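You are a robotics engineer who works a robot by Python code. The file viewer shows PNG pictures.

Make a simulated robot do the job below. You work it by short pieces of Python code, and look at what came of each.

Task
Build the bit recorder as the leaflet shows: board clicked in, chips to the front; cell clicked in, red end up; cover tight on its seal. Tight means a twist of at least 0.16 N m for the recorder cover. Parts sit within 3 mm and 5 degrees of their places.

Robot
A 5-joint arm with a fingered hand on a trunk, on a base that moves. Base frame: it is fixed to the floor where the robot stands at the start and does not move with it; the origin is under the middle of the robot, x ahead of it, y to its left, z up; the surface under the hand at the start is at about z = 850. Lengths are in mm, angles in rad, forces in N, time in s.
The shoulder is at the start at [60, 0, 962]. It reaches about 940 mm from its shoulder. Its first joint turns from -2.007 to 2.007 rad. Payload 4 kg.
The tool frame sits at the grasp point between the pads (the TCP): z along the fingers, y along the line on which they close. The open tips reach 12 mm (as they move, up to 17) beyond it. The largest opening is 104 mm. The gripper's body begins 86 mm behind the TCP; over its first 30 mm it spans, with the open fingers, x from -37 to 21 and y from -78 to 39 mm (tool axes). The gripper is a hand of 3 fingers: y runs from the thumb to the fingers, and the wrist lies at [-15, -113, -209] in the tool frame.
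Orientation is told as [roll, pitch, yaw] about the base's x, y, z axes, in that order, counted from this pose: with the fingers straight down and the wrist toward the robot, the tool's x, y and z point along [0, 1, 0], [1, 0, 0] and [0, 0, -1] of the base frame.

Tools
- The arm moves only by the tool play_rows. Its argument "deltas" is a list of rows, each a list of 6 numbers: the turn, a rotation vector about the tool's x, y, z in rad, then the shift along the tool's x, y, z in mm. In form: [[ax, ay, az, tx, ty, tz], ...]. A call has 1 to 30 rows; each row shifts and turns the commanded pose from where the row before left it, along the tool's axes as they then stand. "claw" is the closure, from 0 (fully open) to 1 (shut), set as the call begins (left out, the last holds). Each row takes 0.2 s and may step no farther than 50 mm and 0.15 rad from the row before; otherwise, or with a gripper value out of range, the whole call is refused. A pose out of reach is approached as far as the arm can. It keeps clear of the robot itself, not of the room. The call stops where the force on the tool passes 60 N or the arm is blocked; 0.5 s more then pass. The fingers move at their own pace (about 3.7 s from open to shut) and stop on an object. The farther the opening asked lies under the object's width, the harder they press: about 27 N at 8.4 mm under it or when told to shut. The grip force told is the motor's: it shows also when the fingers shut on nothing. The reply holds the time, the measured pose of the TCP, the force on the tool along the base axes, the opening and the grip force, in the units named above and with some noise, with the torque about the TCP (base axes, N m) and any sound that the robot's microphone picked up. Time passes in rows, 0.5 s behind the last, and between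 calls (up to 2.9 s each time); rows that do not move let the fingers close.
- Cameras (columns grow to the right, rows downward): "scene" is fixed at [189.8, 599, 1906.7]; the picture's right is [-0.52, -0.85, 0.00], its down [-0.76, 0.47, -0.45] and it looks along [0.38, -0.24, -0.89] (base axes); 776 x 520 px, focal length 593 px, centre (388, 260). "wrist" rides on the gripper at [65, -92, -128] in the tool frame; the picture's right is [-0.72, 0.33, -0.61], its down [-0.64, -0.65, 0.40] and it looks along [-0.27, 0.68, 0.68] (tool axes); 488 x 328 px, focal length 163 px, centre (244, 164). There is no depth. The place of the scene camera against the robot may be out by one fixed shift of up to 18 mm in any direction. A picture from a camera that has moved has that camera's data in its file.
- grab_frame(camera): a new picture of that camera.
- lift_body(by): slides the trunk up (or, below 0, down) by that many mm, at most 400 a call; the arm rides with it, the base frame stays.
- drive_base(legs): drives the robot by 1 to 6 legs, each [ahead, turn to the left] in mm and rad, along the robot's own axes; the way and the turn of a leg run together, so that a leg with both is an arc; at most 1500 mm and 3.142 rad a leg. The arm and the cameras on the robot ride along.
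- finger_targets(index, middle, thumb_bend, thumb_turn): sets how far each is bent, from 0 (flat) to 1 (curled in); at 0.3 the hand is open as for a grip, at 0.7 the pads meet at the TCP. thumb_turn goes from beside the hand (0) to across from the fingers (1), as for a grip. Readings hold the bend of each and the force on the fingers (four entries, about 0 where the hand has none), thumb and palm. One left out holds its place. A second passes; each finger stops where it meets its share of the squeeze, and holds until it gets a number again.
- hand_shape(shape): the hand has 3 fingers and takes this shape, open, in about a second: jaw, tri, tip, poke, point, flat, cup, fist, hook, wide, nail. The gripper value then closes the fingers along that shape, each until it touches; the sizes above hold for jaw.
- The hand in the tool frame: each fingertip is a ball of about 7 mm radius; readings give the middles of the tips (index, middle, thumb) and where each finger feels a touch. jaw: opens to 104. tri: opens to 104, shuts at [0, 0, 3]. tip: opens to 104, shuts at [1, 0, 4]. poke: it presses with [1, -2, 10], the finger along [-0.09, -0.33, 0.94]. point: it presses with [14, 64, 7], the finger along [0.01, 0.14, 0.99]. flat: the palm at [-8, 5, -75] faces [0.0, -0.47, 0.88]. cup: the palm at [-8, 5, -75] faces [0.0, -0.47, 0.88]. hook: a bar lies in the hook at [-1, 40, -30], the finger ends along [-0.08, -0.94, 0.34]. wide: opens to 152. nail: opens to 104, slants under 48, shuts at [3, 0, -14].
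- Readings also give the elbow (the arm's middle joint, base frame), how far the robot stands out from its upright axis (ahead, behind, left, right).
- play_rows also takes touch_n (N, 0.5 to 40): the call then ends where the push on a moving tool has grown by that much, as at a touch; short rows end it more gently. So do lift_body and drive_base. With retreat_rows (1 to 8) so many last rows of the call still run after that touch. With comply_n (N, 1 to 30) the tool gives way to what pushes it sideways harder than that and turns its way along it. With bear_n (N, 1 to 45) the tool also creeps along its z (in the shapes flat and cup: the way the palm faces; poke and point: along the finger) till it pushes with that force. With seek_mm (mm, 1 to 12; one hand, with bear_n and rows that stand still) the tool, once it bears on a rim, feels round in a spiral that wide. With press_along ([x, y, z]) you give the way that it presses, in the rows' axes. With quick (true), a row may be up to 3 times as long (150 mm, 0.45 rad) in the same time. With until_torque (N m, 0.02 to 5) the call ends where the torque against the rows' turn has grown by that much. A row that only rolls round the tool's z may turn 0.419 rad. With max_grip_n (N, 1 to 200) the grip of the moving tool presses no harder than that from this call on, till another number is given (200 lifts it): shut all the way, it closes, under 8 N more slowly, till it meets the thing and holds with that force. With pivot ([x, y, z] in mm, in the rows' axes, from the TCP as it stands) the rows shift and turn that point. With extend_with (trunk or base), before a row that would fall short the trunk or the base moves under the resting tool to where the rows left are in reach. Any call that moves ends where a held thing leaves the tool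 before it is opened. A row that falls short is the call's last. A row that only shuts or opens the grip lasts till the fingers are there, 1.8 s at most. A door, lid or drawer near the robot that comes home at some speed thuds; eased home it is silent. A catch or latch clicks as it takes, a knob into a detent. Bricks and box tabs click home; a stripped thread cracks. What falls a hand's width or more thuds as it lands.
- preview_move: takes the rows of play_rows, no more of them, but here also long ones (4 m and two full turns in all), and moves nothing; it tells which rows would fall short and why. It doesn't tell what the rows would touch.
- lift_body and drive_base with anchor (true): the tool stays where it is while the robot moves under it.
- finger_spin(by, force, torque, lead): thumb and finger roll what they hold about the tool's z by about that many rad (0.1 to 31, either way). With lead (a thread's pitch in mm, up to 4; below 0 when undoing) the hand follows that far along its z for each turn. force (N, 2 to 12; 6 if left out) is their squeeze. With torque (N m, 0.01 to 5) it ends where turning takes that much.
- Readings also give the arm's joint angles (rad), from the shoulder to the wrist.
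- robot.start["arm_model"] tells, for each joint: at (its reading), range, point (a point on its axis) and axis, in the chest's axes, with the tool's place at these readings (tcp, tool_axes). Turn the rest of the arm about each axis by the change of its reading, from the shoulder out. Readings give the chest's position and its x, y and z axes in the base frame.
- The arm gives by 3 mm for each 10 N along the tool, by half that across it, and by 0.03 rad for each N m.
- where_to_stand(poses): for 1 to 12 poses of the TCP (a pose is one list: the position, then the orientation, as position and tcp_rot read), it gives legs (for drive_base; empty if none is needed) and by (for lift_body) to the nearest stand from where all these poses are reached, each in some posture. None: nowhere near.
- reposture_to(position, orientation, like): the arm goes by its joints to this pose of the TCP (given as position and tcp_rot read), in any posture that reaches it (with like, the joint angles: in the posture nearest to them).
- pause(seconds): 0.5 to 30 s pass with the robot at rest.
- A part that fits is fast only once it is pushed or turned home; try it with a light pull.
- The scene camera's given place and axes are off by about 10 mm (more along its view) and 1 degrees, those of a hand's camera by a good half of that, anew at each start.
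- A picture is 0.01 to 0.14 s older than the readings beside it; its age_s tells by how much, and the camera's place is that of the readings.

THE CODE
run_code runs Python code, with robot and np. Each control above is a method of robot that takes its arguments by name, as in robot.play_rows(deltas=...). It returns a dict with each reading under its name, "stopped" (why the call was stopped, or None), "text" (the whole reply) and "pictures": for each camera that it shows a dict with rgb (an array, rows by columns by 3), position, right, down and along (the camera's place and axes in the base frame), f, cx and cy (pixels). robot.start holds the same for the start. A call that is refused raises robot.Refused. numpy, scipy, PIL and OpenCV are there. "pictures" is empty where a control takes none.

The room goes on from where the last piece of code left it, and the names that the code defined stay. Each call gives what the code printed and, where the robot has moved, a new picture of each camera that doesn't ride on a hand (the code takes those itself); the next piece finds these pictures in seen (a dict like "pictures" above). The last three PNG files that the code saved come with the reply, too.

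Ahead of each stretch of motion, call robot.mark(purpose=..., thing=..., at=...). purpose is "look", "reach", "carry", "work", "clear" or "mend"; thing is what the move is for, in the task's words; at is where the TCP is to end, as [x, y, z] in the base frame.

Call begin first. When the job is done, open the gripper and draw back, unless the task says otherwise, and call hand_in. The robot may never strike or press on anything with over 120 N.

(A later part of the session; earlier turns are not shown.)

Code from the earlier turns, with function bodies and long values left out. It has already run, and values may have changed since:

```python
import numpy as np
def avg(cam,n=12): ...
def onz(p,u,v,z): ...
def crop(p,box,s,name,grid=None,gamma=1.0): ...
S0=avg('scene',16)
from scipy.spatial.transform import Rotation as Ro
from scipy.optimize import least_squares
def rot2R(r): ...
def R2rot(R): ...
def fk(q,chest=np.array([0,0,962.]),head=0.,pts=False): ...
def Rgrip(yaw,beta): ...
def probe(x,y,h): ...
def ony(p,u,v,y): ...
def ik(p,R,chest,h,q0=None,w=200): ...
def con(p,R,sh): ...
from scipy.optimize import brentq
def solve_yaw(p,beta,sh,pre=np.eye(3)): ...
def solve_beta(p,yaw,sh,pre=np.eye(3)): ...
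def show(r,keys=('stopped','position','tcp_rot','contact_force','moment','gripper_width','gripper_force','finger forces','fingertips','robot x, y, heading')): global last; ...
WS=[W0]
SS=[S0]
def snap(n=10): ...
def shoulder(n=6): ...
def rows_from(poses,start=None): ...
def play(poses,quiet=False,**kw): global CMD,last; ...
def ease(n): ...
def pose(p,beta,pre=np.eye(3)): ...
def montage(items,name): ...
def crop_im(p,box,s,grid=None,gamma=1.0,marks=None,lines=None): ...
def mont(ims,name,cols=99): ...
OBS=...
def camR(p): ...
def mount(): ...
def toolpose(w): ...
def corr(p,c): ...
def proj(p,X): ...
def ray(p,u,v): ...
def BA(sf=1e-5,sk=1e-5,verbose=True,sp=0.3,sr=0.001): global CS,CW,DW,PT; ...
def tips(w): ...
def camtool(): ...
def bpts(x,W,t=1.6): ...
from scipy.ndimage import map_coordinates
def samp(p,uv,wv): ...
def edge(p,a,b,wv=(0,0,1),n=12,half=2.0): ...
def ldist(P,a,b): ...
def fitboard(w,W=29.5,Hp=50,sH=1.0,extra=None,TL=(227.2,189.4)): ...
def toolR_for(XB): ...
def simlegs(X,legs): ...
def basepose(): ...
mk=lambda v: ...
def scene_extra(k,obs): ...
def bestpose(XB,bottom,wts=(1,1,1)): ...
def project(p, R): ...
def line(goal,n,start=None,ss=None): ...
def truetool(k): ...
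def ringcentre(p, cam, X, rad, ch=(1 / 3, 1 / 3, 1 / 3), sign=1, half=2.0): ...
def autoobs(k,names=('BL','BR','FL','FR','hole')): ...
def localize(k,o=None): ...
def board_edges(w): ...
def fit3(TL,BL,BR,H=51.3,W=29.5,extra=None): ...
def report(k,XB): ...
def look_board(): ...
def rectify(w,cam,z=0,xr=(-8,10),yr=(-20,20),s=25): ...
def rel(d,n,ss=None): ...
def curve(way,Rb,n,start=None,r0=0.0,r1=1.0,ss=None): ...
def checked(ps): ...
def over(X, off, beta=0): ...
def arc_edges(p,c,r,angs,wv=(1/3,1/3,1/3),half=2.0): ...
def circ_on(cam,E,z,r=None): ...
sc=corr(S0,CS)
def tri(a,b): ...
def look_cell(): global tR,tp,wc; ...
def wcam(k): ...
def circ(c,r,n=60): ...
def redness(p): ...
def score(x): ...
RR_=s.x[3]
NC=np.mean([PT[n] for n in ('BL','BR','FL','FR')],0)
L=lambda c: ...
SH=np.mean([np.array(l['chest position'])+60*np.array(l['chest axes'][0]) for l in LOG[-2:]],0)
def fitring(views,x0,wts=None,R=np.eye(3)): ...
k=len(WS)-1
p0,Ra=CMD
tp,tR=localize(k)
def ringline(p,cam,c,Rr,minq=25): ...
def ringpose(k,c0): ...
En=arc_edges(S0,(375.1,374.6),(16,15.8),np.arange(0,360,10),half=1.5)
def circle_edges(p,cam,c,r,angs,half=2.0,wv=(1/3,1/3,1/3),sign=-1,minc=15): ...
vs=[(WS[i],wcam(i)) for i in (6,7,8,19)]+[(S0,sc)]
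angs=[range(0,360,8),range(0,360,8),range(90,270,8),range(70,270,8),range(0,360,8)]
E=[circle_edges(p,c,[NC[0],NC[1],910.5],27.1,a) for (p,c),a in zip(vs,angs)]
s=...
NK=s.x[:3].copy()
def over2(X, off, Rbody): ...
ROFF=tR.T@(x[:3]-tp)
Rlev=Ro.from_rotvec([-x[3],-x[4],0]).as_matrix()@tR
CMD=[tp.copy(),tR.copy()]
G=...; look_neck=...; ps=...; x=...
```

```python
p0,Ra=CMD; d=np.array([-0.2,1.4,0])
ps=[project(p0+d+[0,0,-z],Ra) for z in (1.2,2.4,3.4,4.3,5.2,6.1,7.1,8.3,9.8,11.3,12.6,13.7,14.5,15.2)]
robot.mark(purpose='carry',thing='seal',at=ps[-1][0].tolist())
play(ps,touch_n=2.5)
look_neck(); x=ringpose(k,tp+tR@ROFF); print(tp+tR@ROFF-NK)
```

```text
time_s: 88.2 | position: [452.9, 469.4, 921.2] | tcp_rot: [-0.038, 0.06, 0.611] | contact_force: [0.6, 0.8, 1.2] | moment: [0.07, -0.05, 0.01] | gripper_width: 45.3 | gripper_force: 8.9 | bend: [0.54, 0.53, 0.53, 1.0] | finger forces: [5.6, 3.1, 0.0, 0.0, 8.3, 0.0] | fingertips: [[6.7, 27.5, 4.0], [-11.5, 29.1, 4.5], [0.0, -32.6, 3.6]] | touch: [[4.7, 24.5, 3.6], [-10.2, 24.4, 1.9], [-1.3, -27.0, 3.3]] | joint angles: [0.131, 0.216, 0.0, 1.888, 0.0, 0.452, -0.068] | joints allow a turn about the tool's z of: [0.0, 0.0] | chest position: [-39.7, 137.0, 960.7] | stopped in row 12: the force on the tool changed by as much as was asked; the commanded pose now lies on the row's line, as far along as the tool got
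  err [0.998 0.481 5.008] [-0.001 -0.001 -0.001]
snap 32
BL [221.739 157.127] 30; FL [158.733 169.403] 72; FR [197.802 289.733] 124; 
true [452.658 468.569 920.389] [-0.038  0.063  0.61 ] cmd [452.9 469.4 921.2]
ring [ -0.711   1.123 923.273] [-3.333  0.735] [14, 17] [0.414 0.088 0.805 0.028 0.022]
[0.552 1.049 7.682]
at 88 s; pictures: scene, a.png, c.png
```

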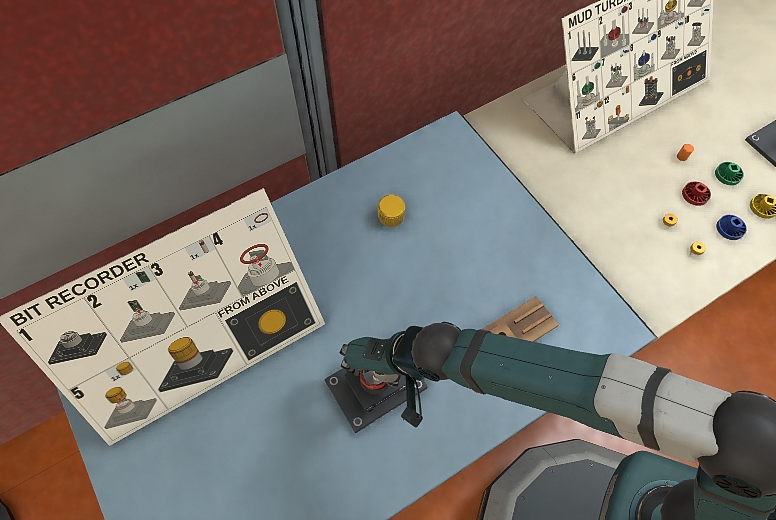

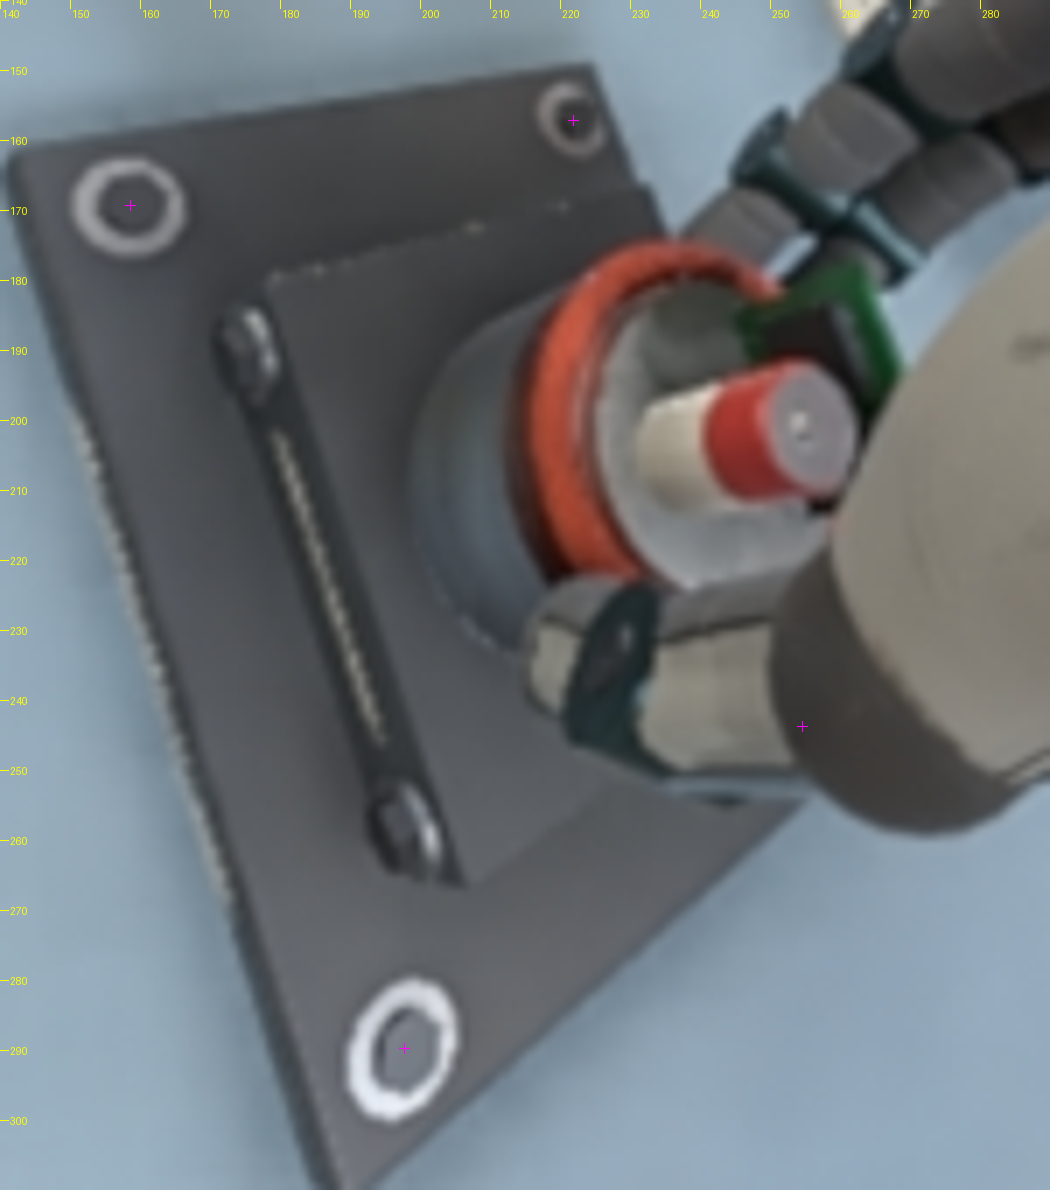

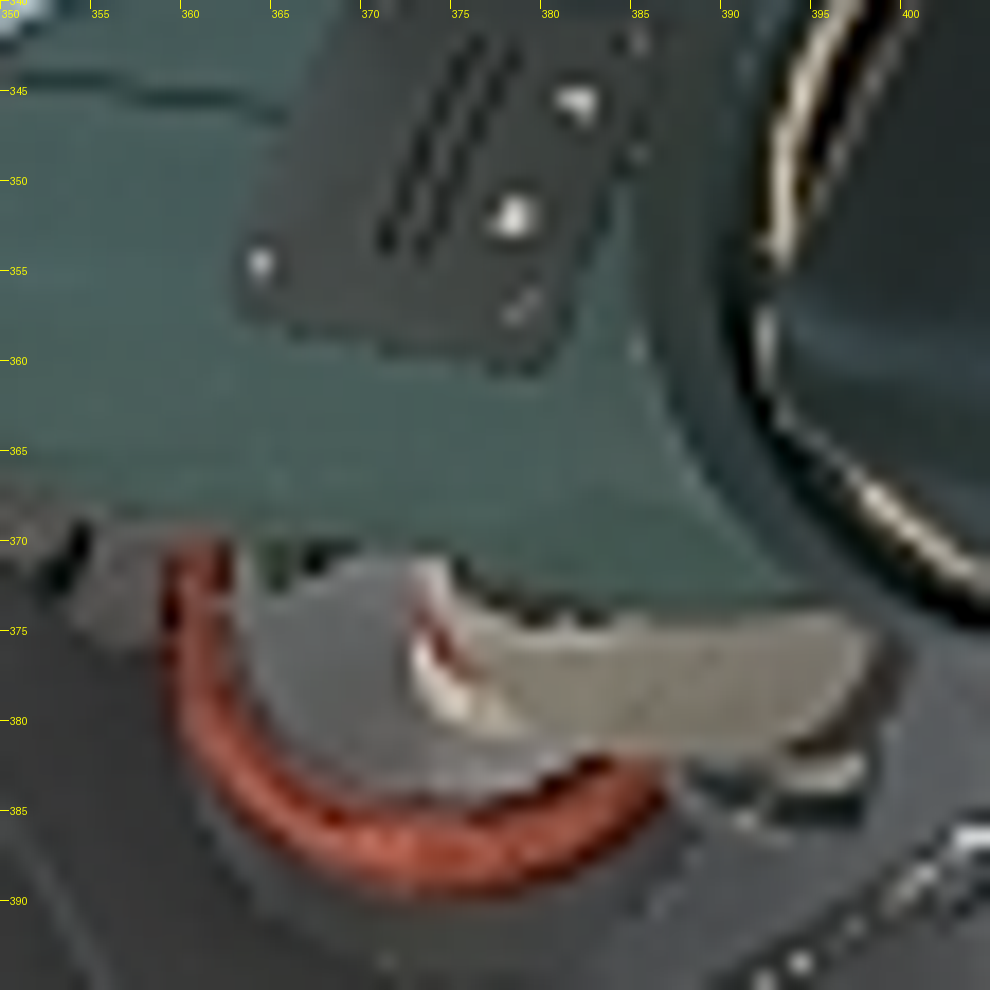

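```python
CMD=[tp.copy(),tR.copy()]; p0,Ra=CMD
ps=[project(p0+np.array(d),Ra) for d in [(-0.3,-0.7,0.3),(-0.5,-1.1,0.2),(-0.5,-1.1,-0.4),(-0.5,-1.1,-1.2),(-0.5,-1.0,-2.1),(-0.5,-1.0,-3),(-0.5,-1.0,-3.8),(-0.5,-1.0,-4.5)]]; ps+=ps[-1:]*2
play(ps,touch_n=3.5)
look_neck(); x=ringpose(k,tp+tR@ROFF); print(tp+tR@ROFF-NK)
mont([crop_im(WS[i],(200,165,275,240),7,5,0.9) for i in (-3,-2,-1)],'b.png')
```

```text
time_s: 90.3 | position: [452.7, 469.0, 920.7] | tcp_rot: [-0.039, 0.056, 0.612] | contact_force: [0.8, 0.1, 2.1] | moment: [0.08, -0.04, 0.02] | gripper_width: 45.3 | gripper_force: 9.2 | bend: [0.54, 0.53, 0.53, 1.0] | finger forces: [5.9, 3.5, 0.0, 0.0, 8.8, 0.0] | fingertips: [[6.7, 27.5, 4.0], [-11.5, 29.1, 4.5], [0.2, -32.6, 3.2]] | touch: [[5.9, 23.5, 3.6], [-10.4, 23.6, 2.2], [0.2, -26.7, 3.2]] | joint angles: [0.131, 0.213, 0.0, 1.897, 0.0, 0.44, -0.068] | joints allow a turn about the tool's z of: [0.0, 0.0] | chest position: [-39.7, 136.9, 960.7] | stopped in row 8: the force on the tool changed by as much as was asked; the commanded pose now lies on the row's line, as far along as the tool got
  err [0.542 1.431 4.811] [ 0.002 -0.007  0.001]
snap 33
BL [221.647 157.024] 29; FL [158.802 169.01 ] 72; FR [198.171 289.706] 123; 
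true [452.225 468.104 920.065] [-0.038  0.055  0.61 ] cmd [452.7 469.  920.7]
ring [  0.588   1.233 919.041] [ 3.11  -2.145] [11, 9] [0.939 0.182 2.902 0.09  0.039]
[0.125 0.587 7.353]
at 90 s; pictures: scene, a.png, c.png, b.png
```

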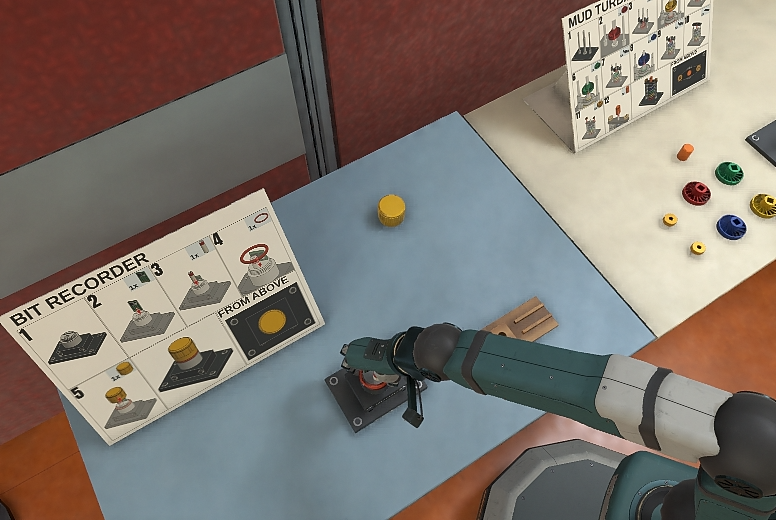

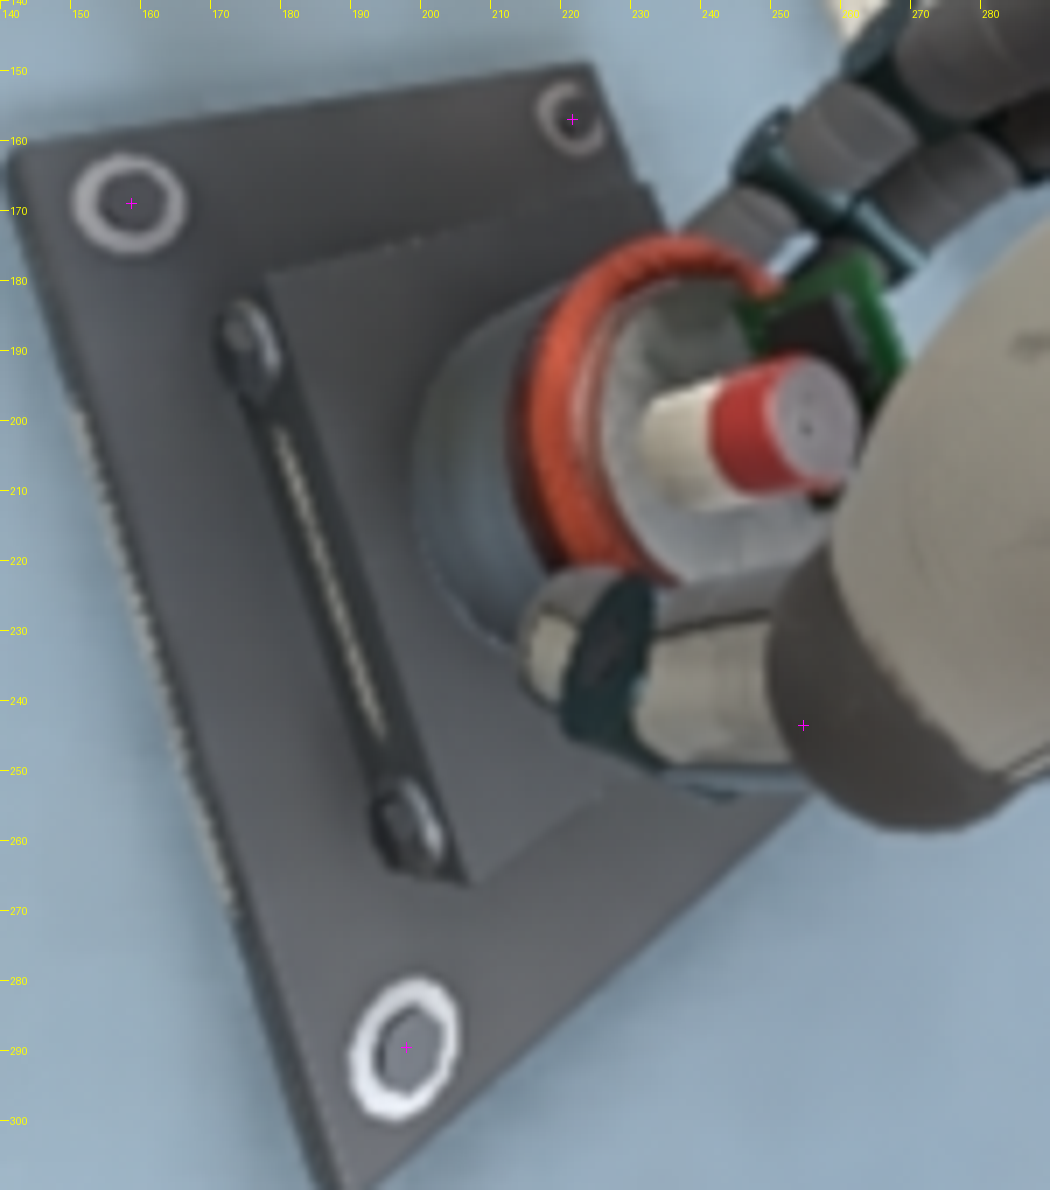

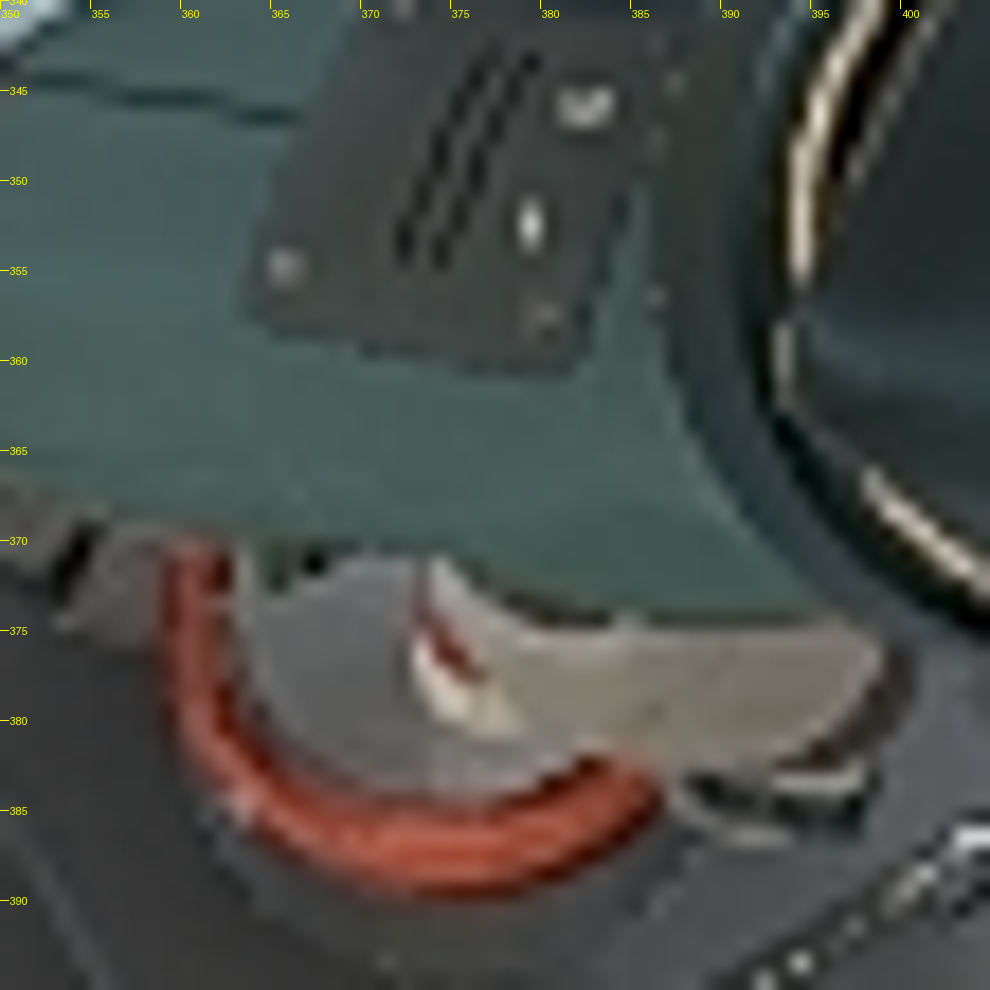

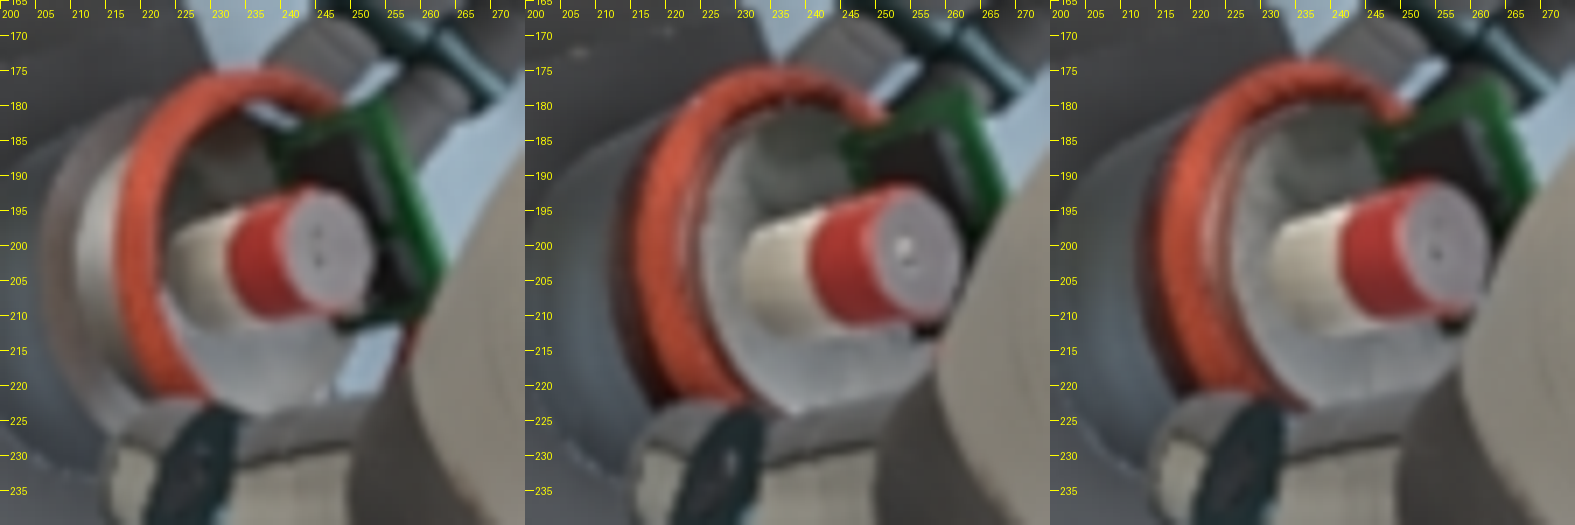

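```python
CMD=[tp+[0,0,-1.0],tR.copy()]; p0,Ra=CMD
ps=[project(p0+[0,0,z],Ra) for z in (0.8,1.2,1.2,2,7,17,30,43)]
robot.mark(purpose='clear',thing='seal',at=ps[-1][0].tolist())
play(ps,claw=0.25)
look_neck()
L=lambda c:[proj(c,circ(NK+[0,0,2.4],RR_))]
mont([crop_im(WS[k],(175,165,265,250),9,5,0.9,None,L(wcam(k))),crop_im(WS[k],(175,165,265,250),9,5,0.9)],'b.png')
```

```text
time_s: 92.3 | position: [454.5, 468.9, 963.3] | tcp_rot: [-0.039, 0.057, 0.612] | contact_force: [0.2, -0.1, 0.0] | moment: [-0.02, -0.01, 0.03] | gripper_width: 79.2 | gripper_force: 0.0 | bend: [0.4, 0.4, 0.39, 0.99] | finger forces: [0.0, 0.1, 0.0, 0.0, 0.0, 0.0] | fingertips: [[6.3, 46.1, 3.8], [-11.8, 46.6, 4.6], [0.3, -47.2, 2.8]] | joint angles: [0.133, 0.169, 0.0, 1.826, 0.0, 0.557, -0.07] | joints allow a turn about the tool's z of: [0.0, 0.0] | chest position: [-39.5, 137.1, 960.7]
  err [2.275 0.796 1.235] [-0.003  0.001  0.001]
snap 34
BL [207.141 166.616] 43; FL [149.074 179.697] 62; FR [181.3  282.01] 120; 
true [453.049 467.707 962.16 ] [-0.039  0.057  0.61 ] cmd [452.225 468.104 962.065]
at 92 s; pictures: scene, a.png, c.png, b.png
```

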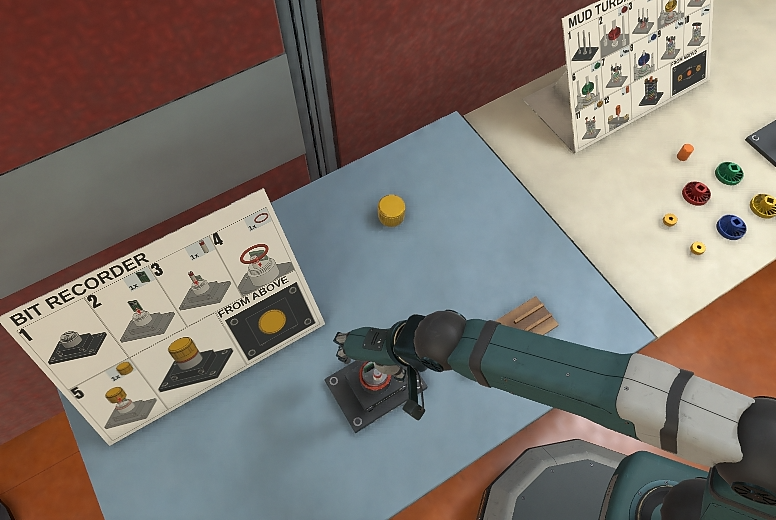

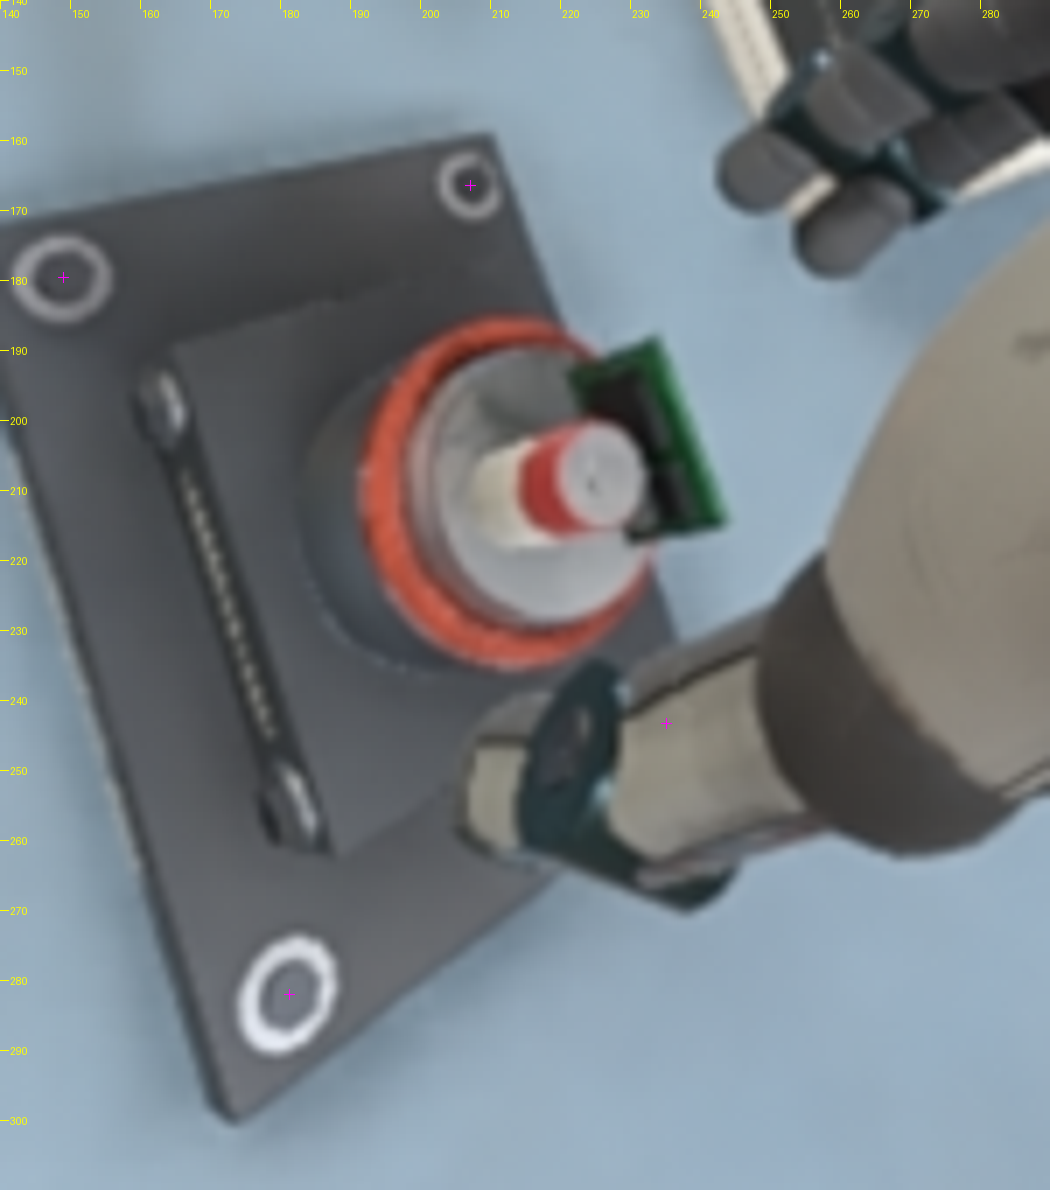

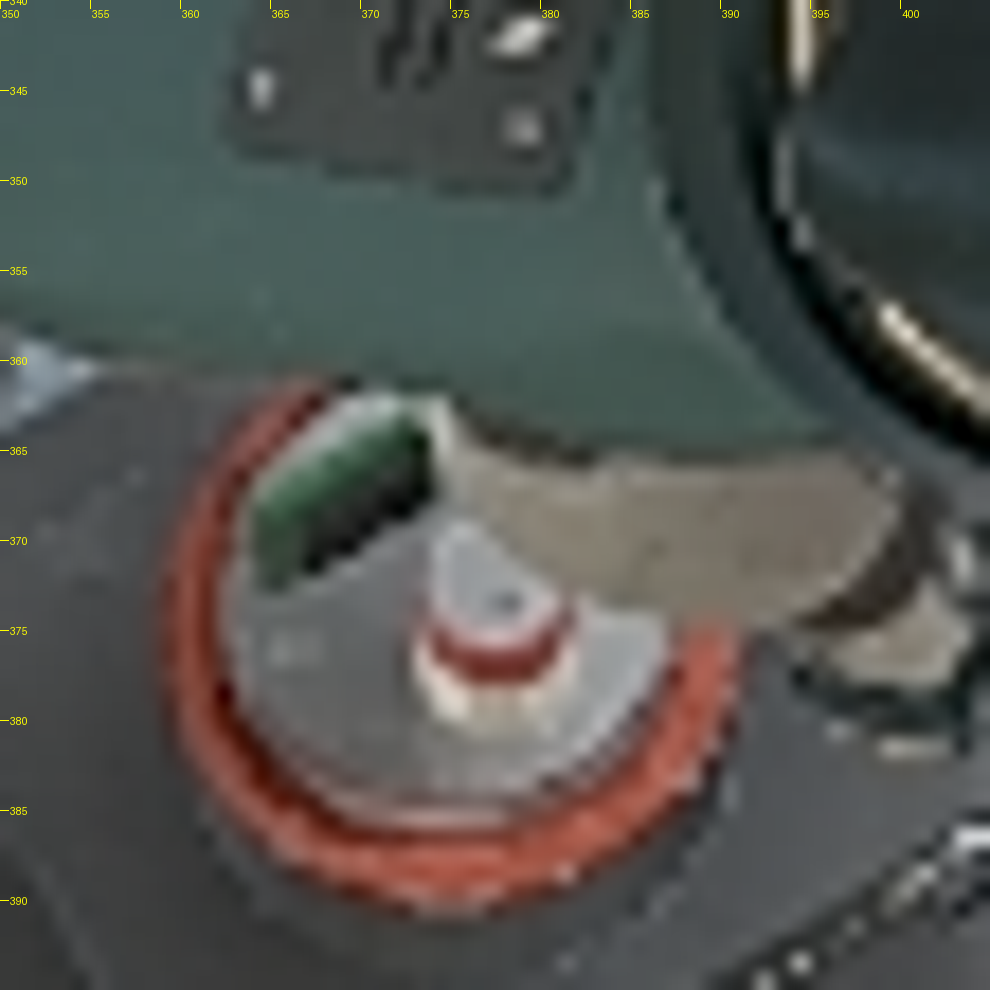

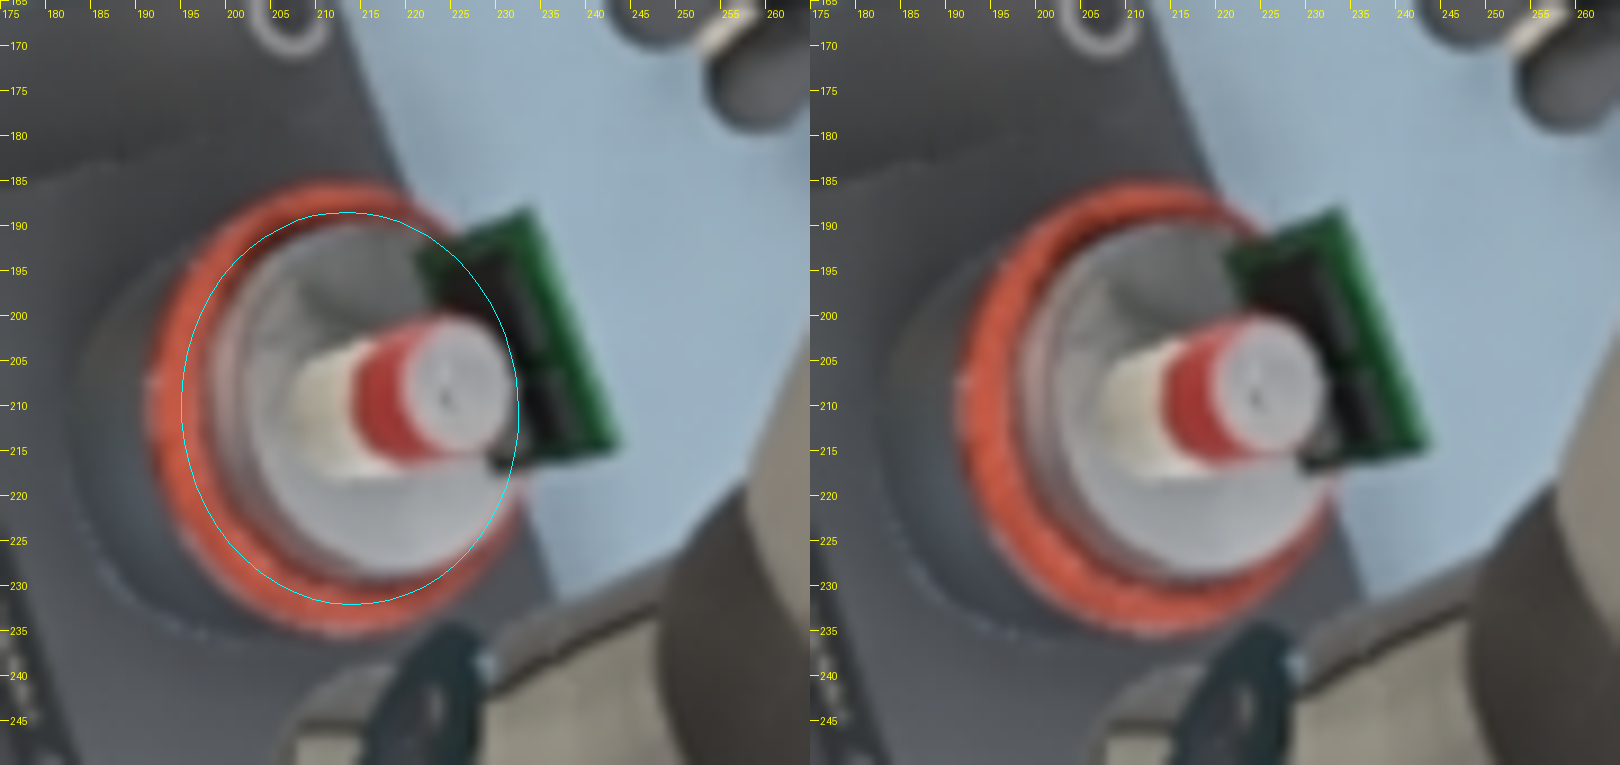

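```python
CV=np.array([740.8,257.2,891.0])
robot.mark(purpose='reach',thing='cover',at=[CV[0],CV[1],883])
r=robot.hand_shape(shape='tip'); show(r)
CMD=[(tp+np.array(r['position']))/2,Ro.from_matrix([tR,rot2R(r['tcp_rot'])]).mean().as_matrix()]
VOFF=np.array([1,0,0.]); G=over([CV[0],CV[1],915],VOFF)
ps=curve([[480,440,972],[700,280,940],G[0]],G[1],12)
if checked(ps):
    play(ps,claw=0.25)
w,s=snap(); k=len(WS)-1; tp,tR=toolpose(w); print(tp,CMD[0])
L=lambda c:[proj(c,circ([CV[0],CV[1],z],r)) for z,r in ((CV[2],26),(853,27))]
crop_im(w,(170,145,290,270),9,5,0.9,proj(wcam(k),tips(w)),L(wcam(k))).save('a.png')
crop_im(s,(355,165,430,245),10,5,0.9,proj(sc,tips(w)),L(sc)).save('b.png')
crop_im(s,(350,345,400,400),14,5,0.8).save('c.png')
```

```text
time_s: 93.2
position: [454.4, 468.7, 963.0]
tcp_rot: [-0.039, 0.057, 0.612]
contact_force: [-0.7, -0.5, 0.5]
moment: [0.0, -0.01, -0.01]
gripper_width: 92.6
gripper_force: 0.1
shape: tip
bend: [0.32, 0.92, 0.33, 0.97]
finger forces: [0.0, 0.0, 0.1, 0.0, 0.1, 0.1]
fingertips: [[0.0, 58.7, 2.5], [-9.5, -4.1, -44.5], [-0.4, -58.8, 1.8]]
joint angles: [0.133, 0.169, 0.0, 1.826, 0.0, 0.559, -0.07]
elbow: [86.9, 228.3, 1289.4]
trunk travel left (down, up): [-475.0, 515.0]
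robot x, y, heading: [-38.9, 140.4, 0.686]
stands out: [656.0, 286.0, 326.0, 326.0]
chest position: [-39.6, 137.0, 960.7]
chest axes: [[0.7726, 0.6349, 0.0], [-0.6349, 0.7726, -0.0001], [0.0, 0.0001, 1.0]]
preview True 0.067 46.7
time_s: 96.3 | position: [740.5, 257.3, 914.9] | tcp_rot: [-0.003, 0.005, 0.093] | contact_force: [-0.5, -0.1, 0.1] | moment: [-0.01, -0.02, 0.01] | gripper_width: 81.5 | gripper_force: 0.1 | bend: [0.4, 0.93, 0.39, 0.99] | finger forces: [0.0, 0.0, 0.0, 0.0, 0.1, 0.0] | fingertips: [[1.3, 45.6, 4.7], [-8.8, -3.8, -47.0], [0.1, -47.4, 3.3]] | joint angles: [0.599, 0.812, 0.0, 0.984, 0.0, 0.703, -0.003] | joints allow a turn about the tool's z of: [0.0, 0.0] | chest position: [-39.7, 137.0, 960.7]
  err [-0.389  1.096 -0.1  ] [-0.003  0.005  0.004]
snap 35
[739.818 257.2   913.874] [740.889 256.204 915.   ]
at 96 s; pictures: scene, a.png, b.png, c.png
```

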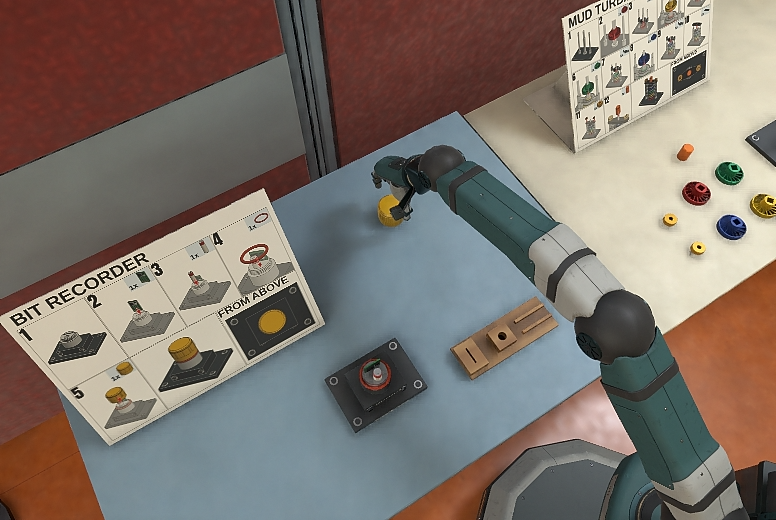

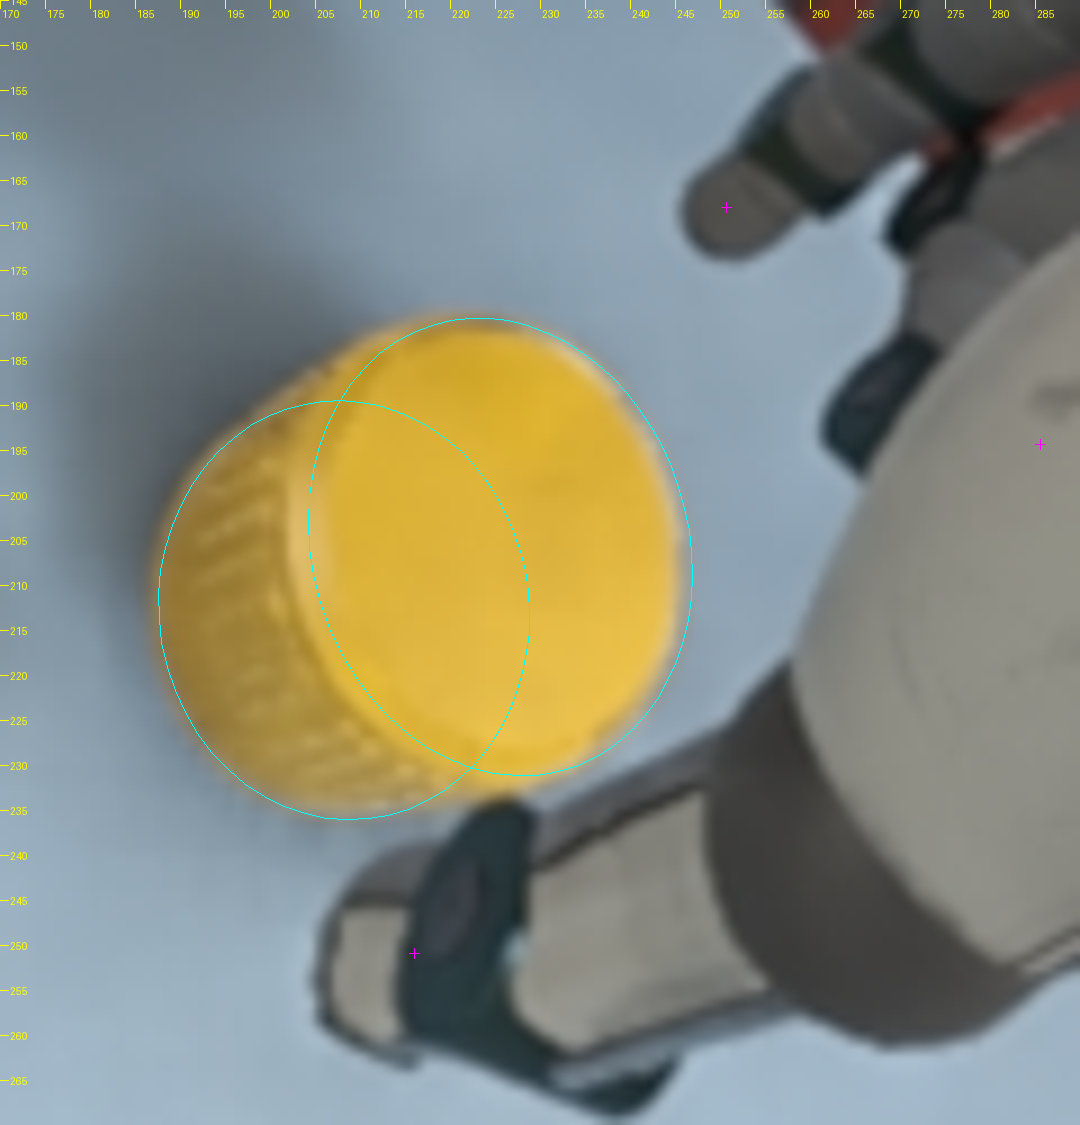

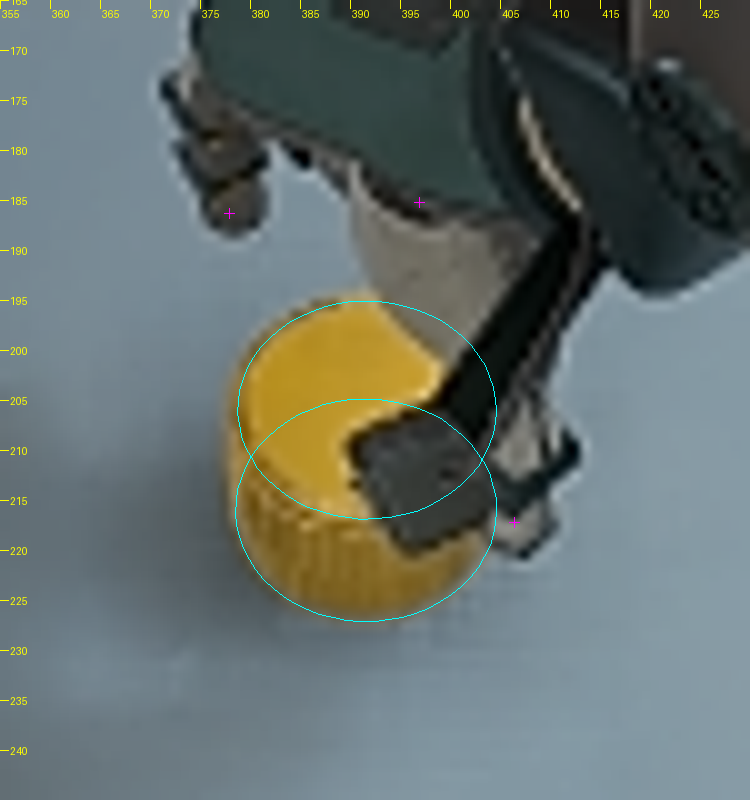

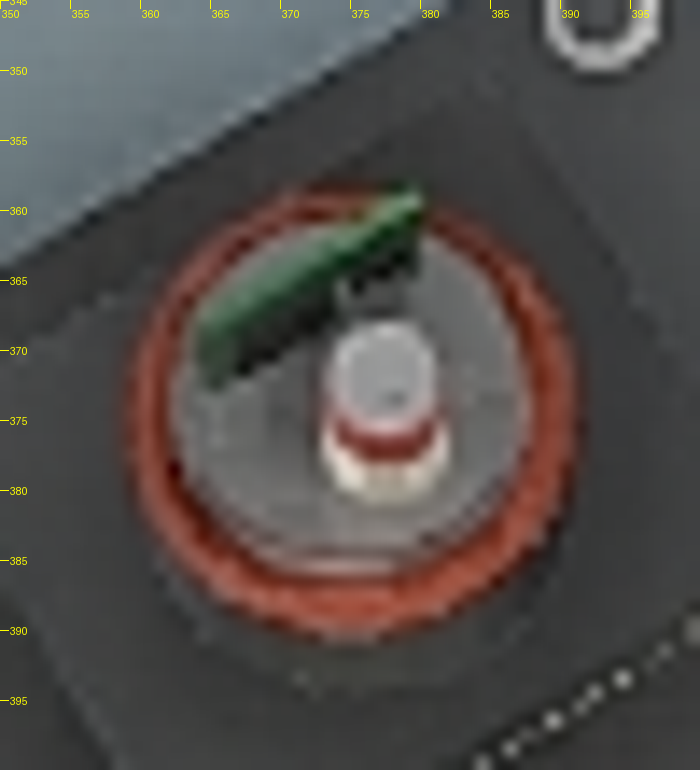

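```python
from scipy.spatial import ConvexHull
CG=dict(H=38.,r=27.,rt=25.6)
def cover_pts(c,Rc,g=None):
    g=g or CG
    return np.vstack([circ([0,0,z],r,73)[:-1] for z,r in ((0,g['r']),(g['H']-2.2,g['r']),(g['H'],g['rt']))])@Rc.T+c
def hull(cam,P):
    uv=proj(cam,P); h=ConvexHull(uv); return uv[h.vertices],h.equations
def yel(p):
    a=p['rgb']; return (np.minimum(a[...,0],1.3*a[...,1])-a[...,2])/(a.sum(-1)/3+25)
def sil_edges(p,cam,P,half=3):
    V,_=hull(cam,P); V=np.vstack([V,V[:1]]); Ls=np.r_[0,np.cumsum(np.linalg.norm(np.diff(V,axis=0),axis=1))]; g=yel(p); out=[]; ts=np.linspace(-half,half,41)
    at=lambda l:np.array([np.interp(l%Ls[-1],Ls,V[:,0]),np.interp(l%Ls[-1],Ls,V[:,1])])
    for l in np.arange(0,Ls[-1],1.5):
        q=at(l); d=at(l+1)-at(l-1); d/=np.linalg.norm(d); n=np.array([d[1],-d[0]]); uv=q+ts[:,None]*n
        v=map_coordinates(g,[uv[:,1]-.5,uv[:,0]-.5],order=1)
        if v[0]<0.42 or v[-1]>0.2: continue
        c=np.stack([map_coordinates(p['rgb'][...,i],[uv[:,1]-.5,uv[:,0]-.5],order=1) for i in range(3)],-1); ch=c@[.5,.5,-1]
        a=np.clip((ch-ch[-1])/(ch[:4].mean()-ch[-1]),0,1); i=np.argmax(a<.5); t=np.interp(.5,[a[i],a[i-1]],[ts[i],ts[i-1]]); out.append(q+t*n)
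    return np.array(out)
def fitcover(views,c0,tilt0=(0,0),st=0.001,geo=False,prior=None):
    x=np.r_[c0,tilt0,CG['H'],CG['r'],CG['rt']]; x0=x.copy()
    mkP=lambda x:cover_pts(x[:3],Ro.from_rotvec([x[3],x[4],0]).as_matrix(),dict(H=x[5],r=x[6],rt=x[7]))
    for it in range(3):
        E=[sil_edges(p,c,mkP(x),3 if it==0 else 2.2) for p,c in views]
        def f(x):
            res=[(x[3:5]-x0[3:5])/st,(x[5:]-x0[5:])/(2 if geo else 1e-3),(x[:3]-x0[:3])/10]
            if prior: res.append(prior(x))
            for (p,c),e in zip(views,E):
                if len(e): eq=hull(c,mkP(x))[1]; res.append((e@eq[:,:2].T+eq[:,2]).max(1)/.4)
            return np.concatenate(res)
        s=least_squares(f,x,loss='cauchy',x_scale=[1,1,1,.02,.02,1,1,1]); x=s.x
    print('cover',x[:3],np.degrees(x[3:5]),x[5:],[len(e) for e in E]); return x,E,mkP(x)
vs=[(S0,sc)]+[(WS[i],wcam(i)) for i in (0,2,3,6,16,35)]
x,E,P=fitcover(vs,[CV[0],CV[1],853],geo=True); CG=dict(H=x[5],r=x[6],rt=x[7])
x1,E,P=fitcover(vs[-1:],x[:3],prior=lambda y:[(y[2]-x[2])/1.]); print(tR.T@(x1[:3]-tp))
V=hull(wcam(k),P)[0]
crop_im(WS[k],(170,160,270,250),10,5,0.9,E[0],[np.vstack([V,V[:1]])]).save('a.png')
```

```text
cover [741.606 256.982 852.232] [ 0.009 -0.02 ] [38.04  26.841 25.169] [64, 73, 80, 109, 58, 51, 119]
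cover [740.991 257.797 851.704] [ 0.005 -0.011] [38.04  26.841 25.169] [120]
[ 0.639  1.619 62.159]
at 96 s; pictures: a.png
```

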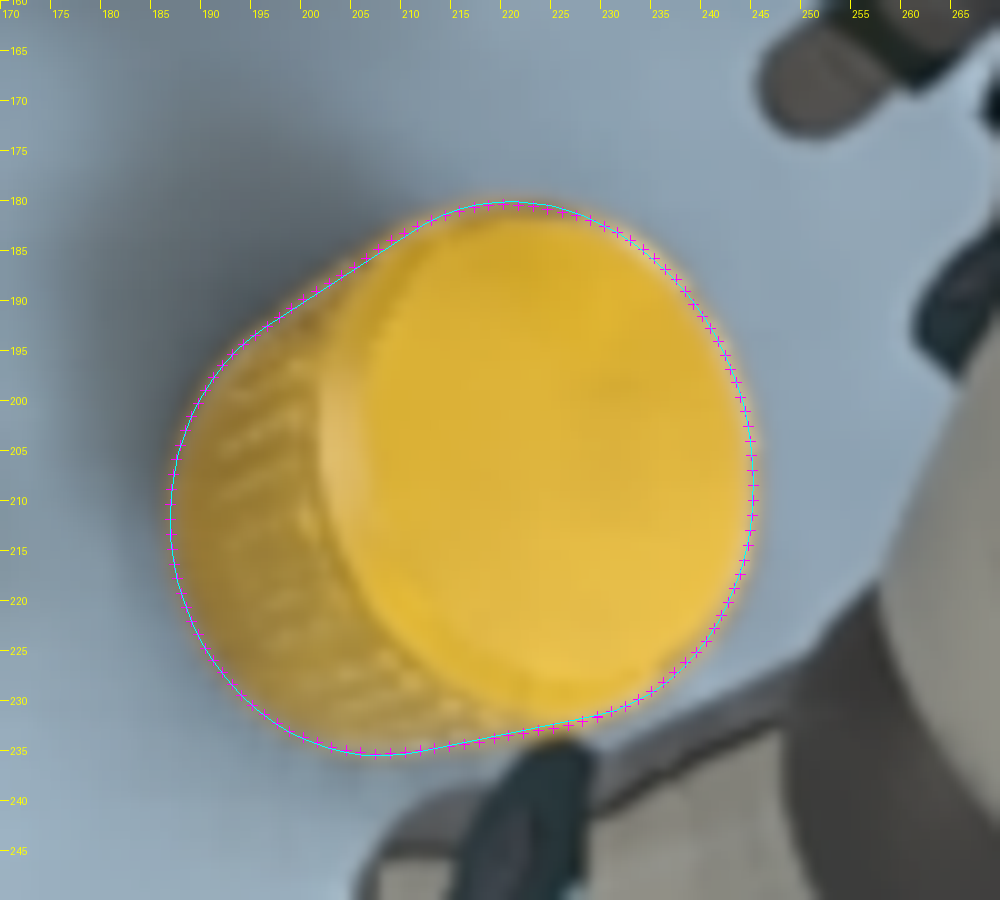

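```python
CMD=[(tp+np.array(last['position']))/2,Ro.from_matrix([tR,rot2R(last['tcp_rot'])]).mean().as_matrix()]
VOFF=np.array([0.5,-0.9,0]); G=over([741.3,257.6,881.5],VOFF)
robot.mark(purpose='reach',thing='cover',at=G[0].tolist())
play(line(G,4),claw=0.38)
w,s=snap(); k=len(WS)-1; tp,tR=toolpose(w)
x1,E,P=fitcover([(w,wcam(k))],[741.3,257.5,852],prior=lambda y:[(y[2]-852)/1.]); e=tR.T@(x1[:3]-tp); print(e)
d=tR@np.array([e[0]-VOFF[0],e[1]-VOFF[1],0]); d[2]=0
if np.linalg.norm(d)<3.5:
    play(rel(d*0.8,1)*7,claw=1.0,max_grip_n=12)
    w,s=snap(); k=len(WS)-1; tp,tR=toolpose(w)
    x1,E,P=fitcover([(w,wcam(k))],[741.3,257.5,852],st=0.05,prior=lambda y:[(y[2]-852)/1.]); e=tR.T@(x1[:3]-tp); print(e)
V=hull(wcam(k),P)[0]
crop_im(WS[k],(185,150,285,260),9,5,0.9,E[0],[np.vstack([V,V[:1]])]).save('a.png')
```

```text
time_s: 97.6 | position: [743.0, 256.3, 880.6] | tcp_rot: [-0.005, 0.005, 0.091] | contact_force: [0.7, -0.1, -0.1] | moment: [0.0, 0.01, 0.0] | gripper_width: 68.7 | gripper_force: 0.0 | bend: [0.44, 0.93, 0.44, 1.0] | finger forces: [0.0, 0.0, 0.1, 0.0, 0.0, 0.0] | fingertips: [[0.7, 40.1, 5.1], [-8.5, -4.0, -47.4], [0.2, -39.6, 2.4]] | joint angles: [0.6, 0.84, 0.0, 1.033, 0.0, 0.63, -0.005] | joints allow a turn about the tool's z of: [0.0, 0.0] | chest position: [-39.6, 137.0, 960.7]
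  err [ 0.758 -0.883 -0.9  ] [-0.005  0.005  0.   ]
snap 36
cover [743.881 258.931 850.34 ] [-0.016  0.008] [38.04  26.841 25.169] [113]
[ 1.757  1.394 30.621]
time_s: 99.5 | position: [744.9, 256.9, 880.7] | tcp_rot: [0.0, 0.001, 0.089] | contact_force: [-0.3, -0.6, 0.1] | mean force: [0.05, -0.11, -0.15] | moment: [0.0, -0.02, 0.02] | gripper_width: 47.2 | gripper_force: 12.6 | bend: [0.53, 0.96, 0.51, 1.0] | finger forces: [10.4, 0.0, 0.1, 0.0, 10.5, 0.1] | fingertips: [[-1.0, 29.0, 4.5], [-8.9, -4.4, -51.6], [-0.4, -34.0, 2.8]] | touch: [[0.5, 25.3, 4.2], -, [-1.0, -28.5, 2.8]] | joint angles: [0.599, 0.845, 0.0, 1.026, 0.0, 0.627, 0.0] | joints allow a turn about the tool's z of: [0.0, 0.0] | chest position: [-39.5, 137.0, 960.7]
  err [ 0.925 -1.455 -0.8  ] [-0.001  0.001 -0.002]
snap 37
cover [743.315 257.437 852.55 ] [-1.724 -2.854] [38.04  26.841 25.169] [88]
[ 0.532 -1.761 28.296]
at 99 s; pictures: scene, a.png
```

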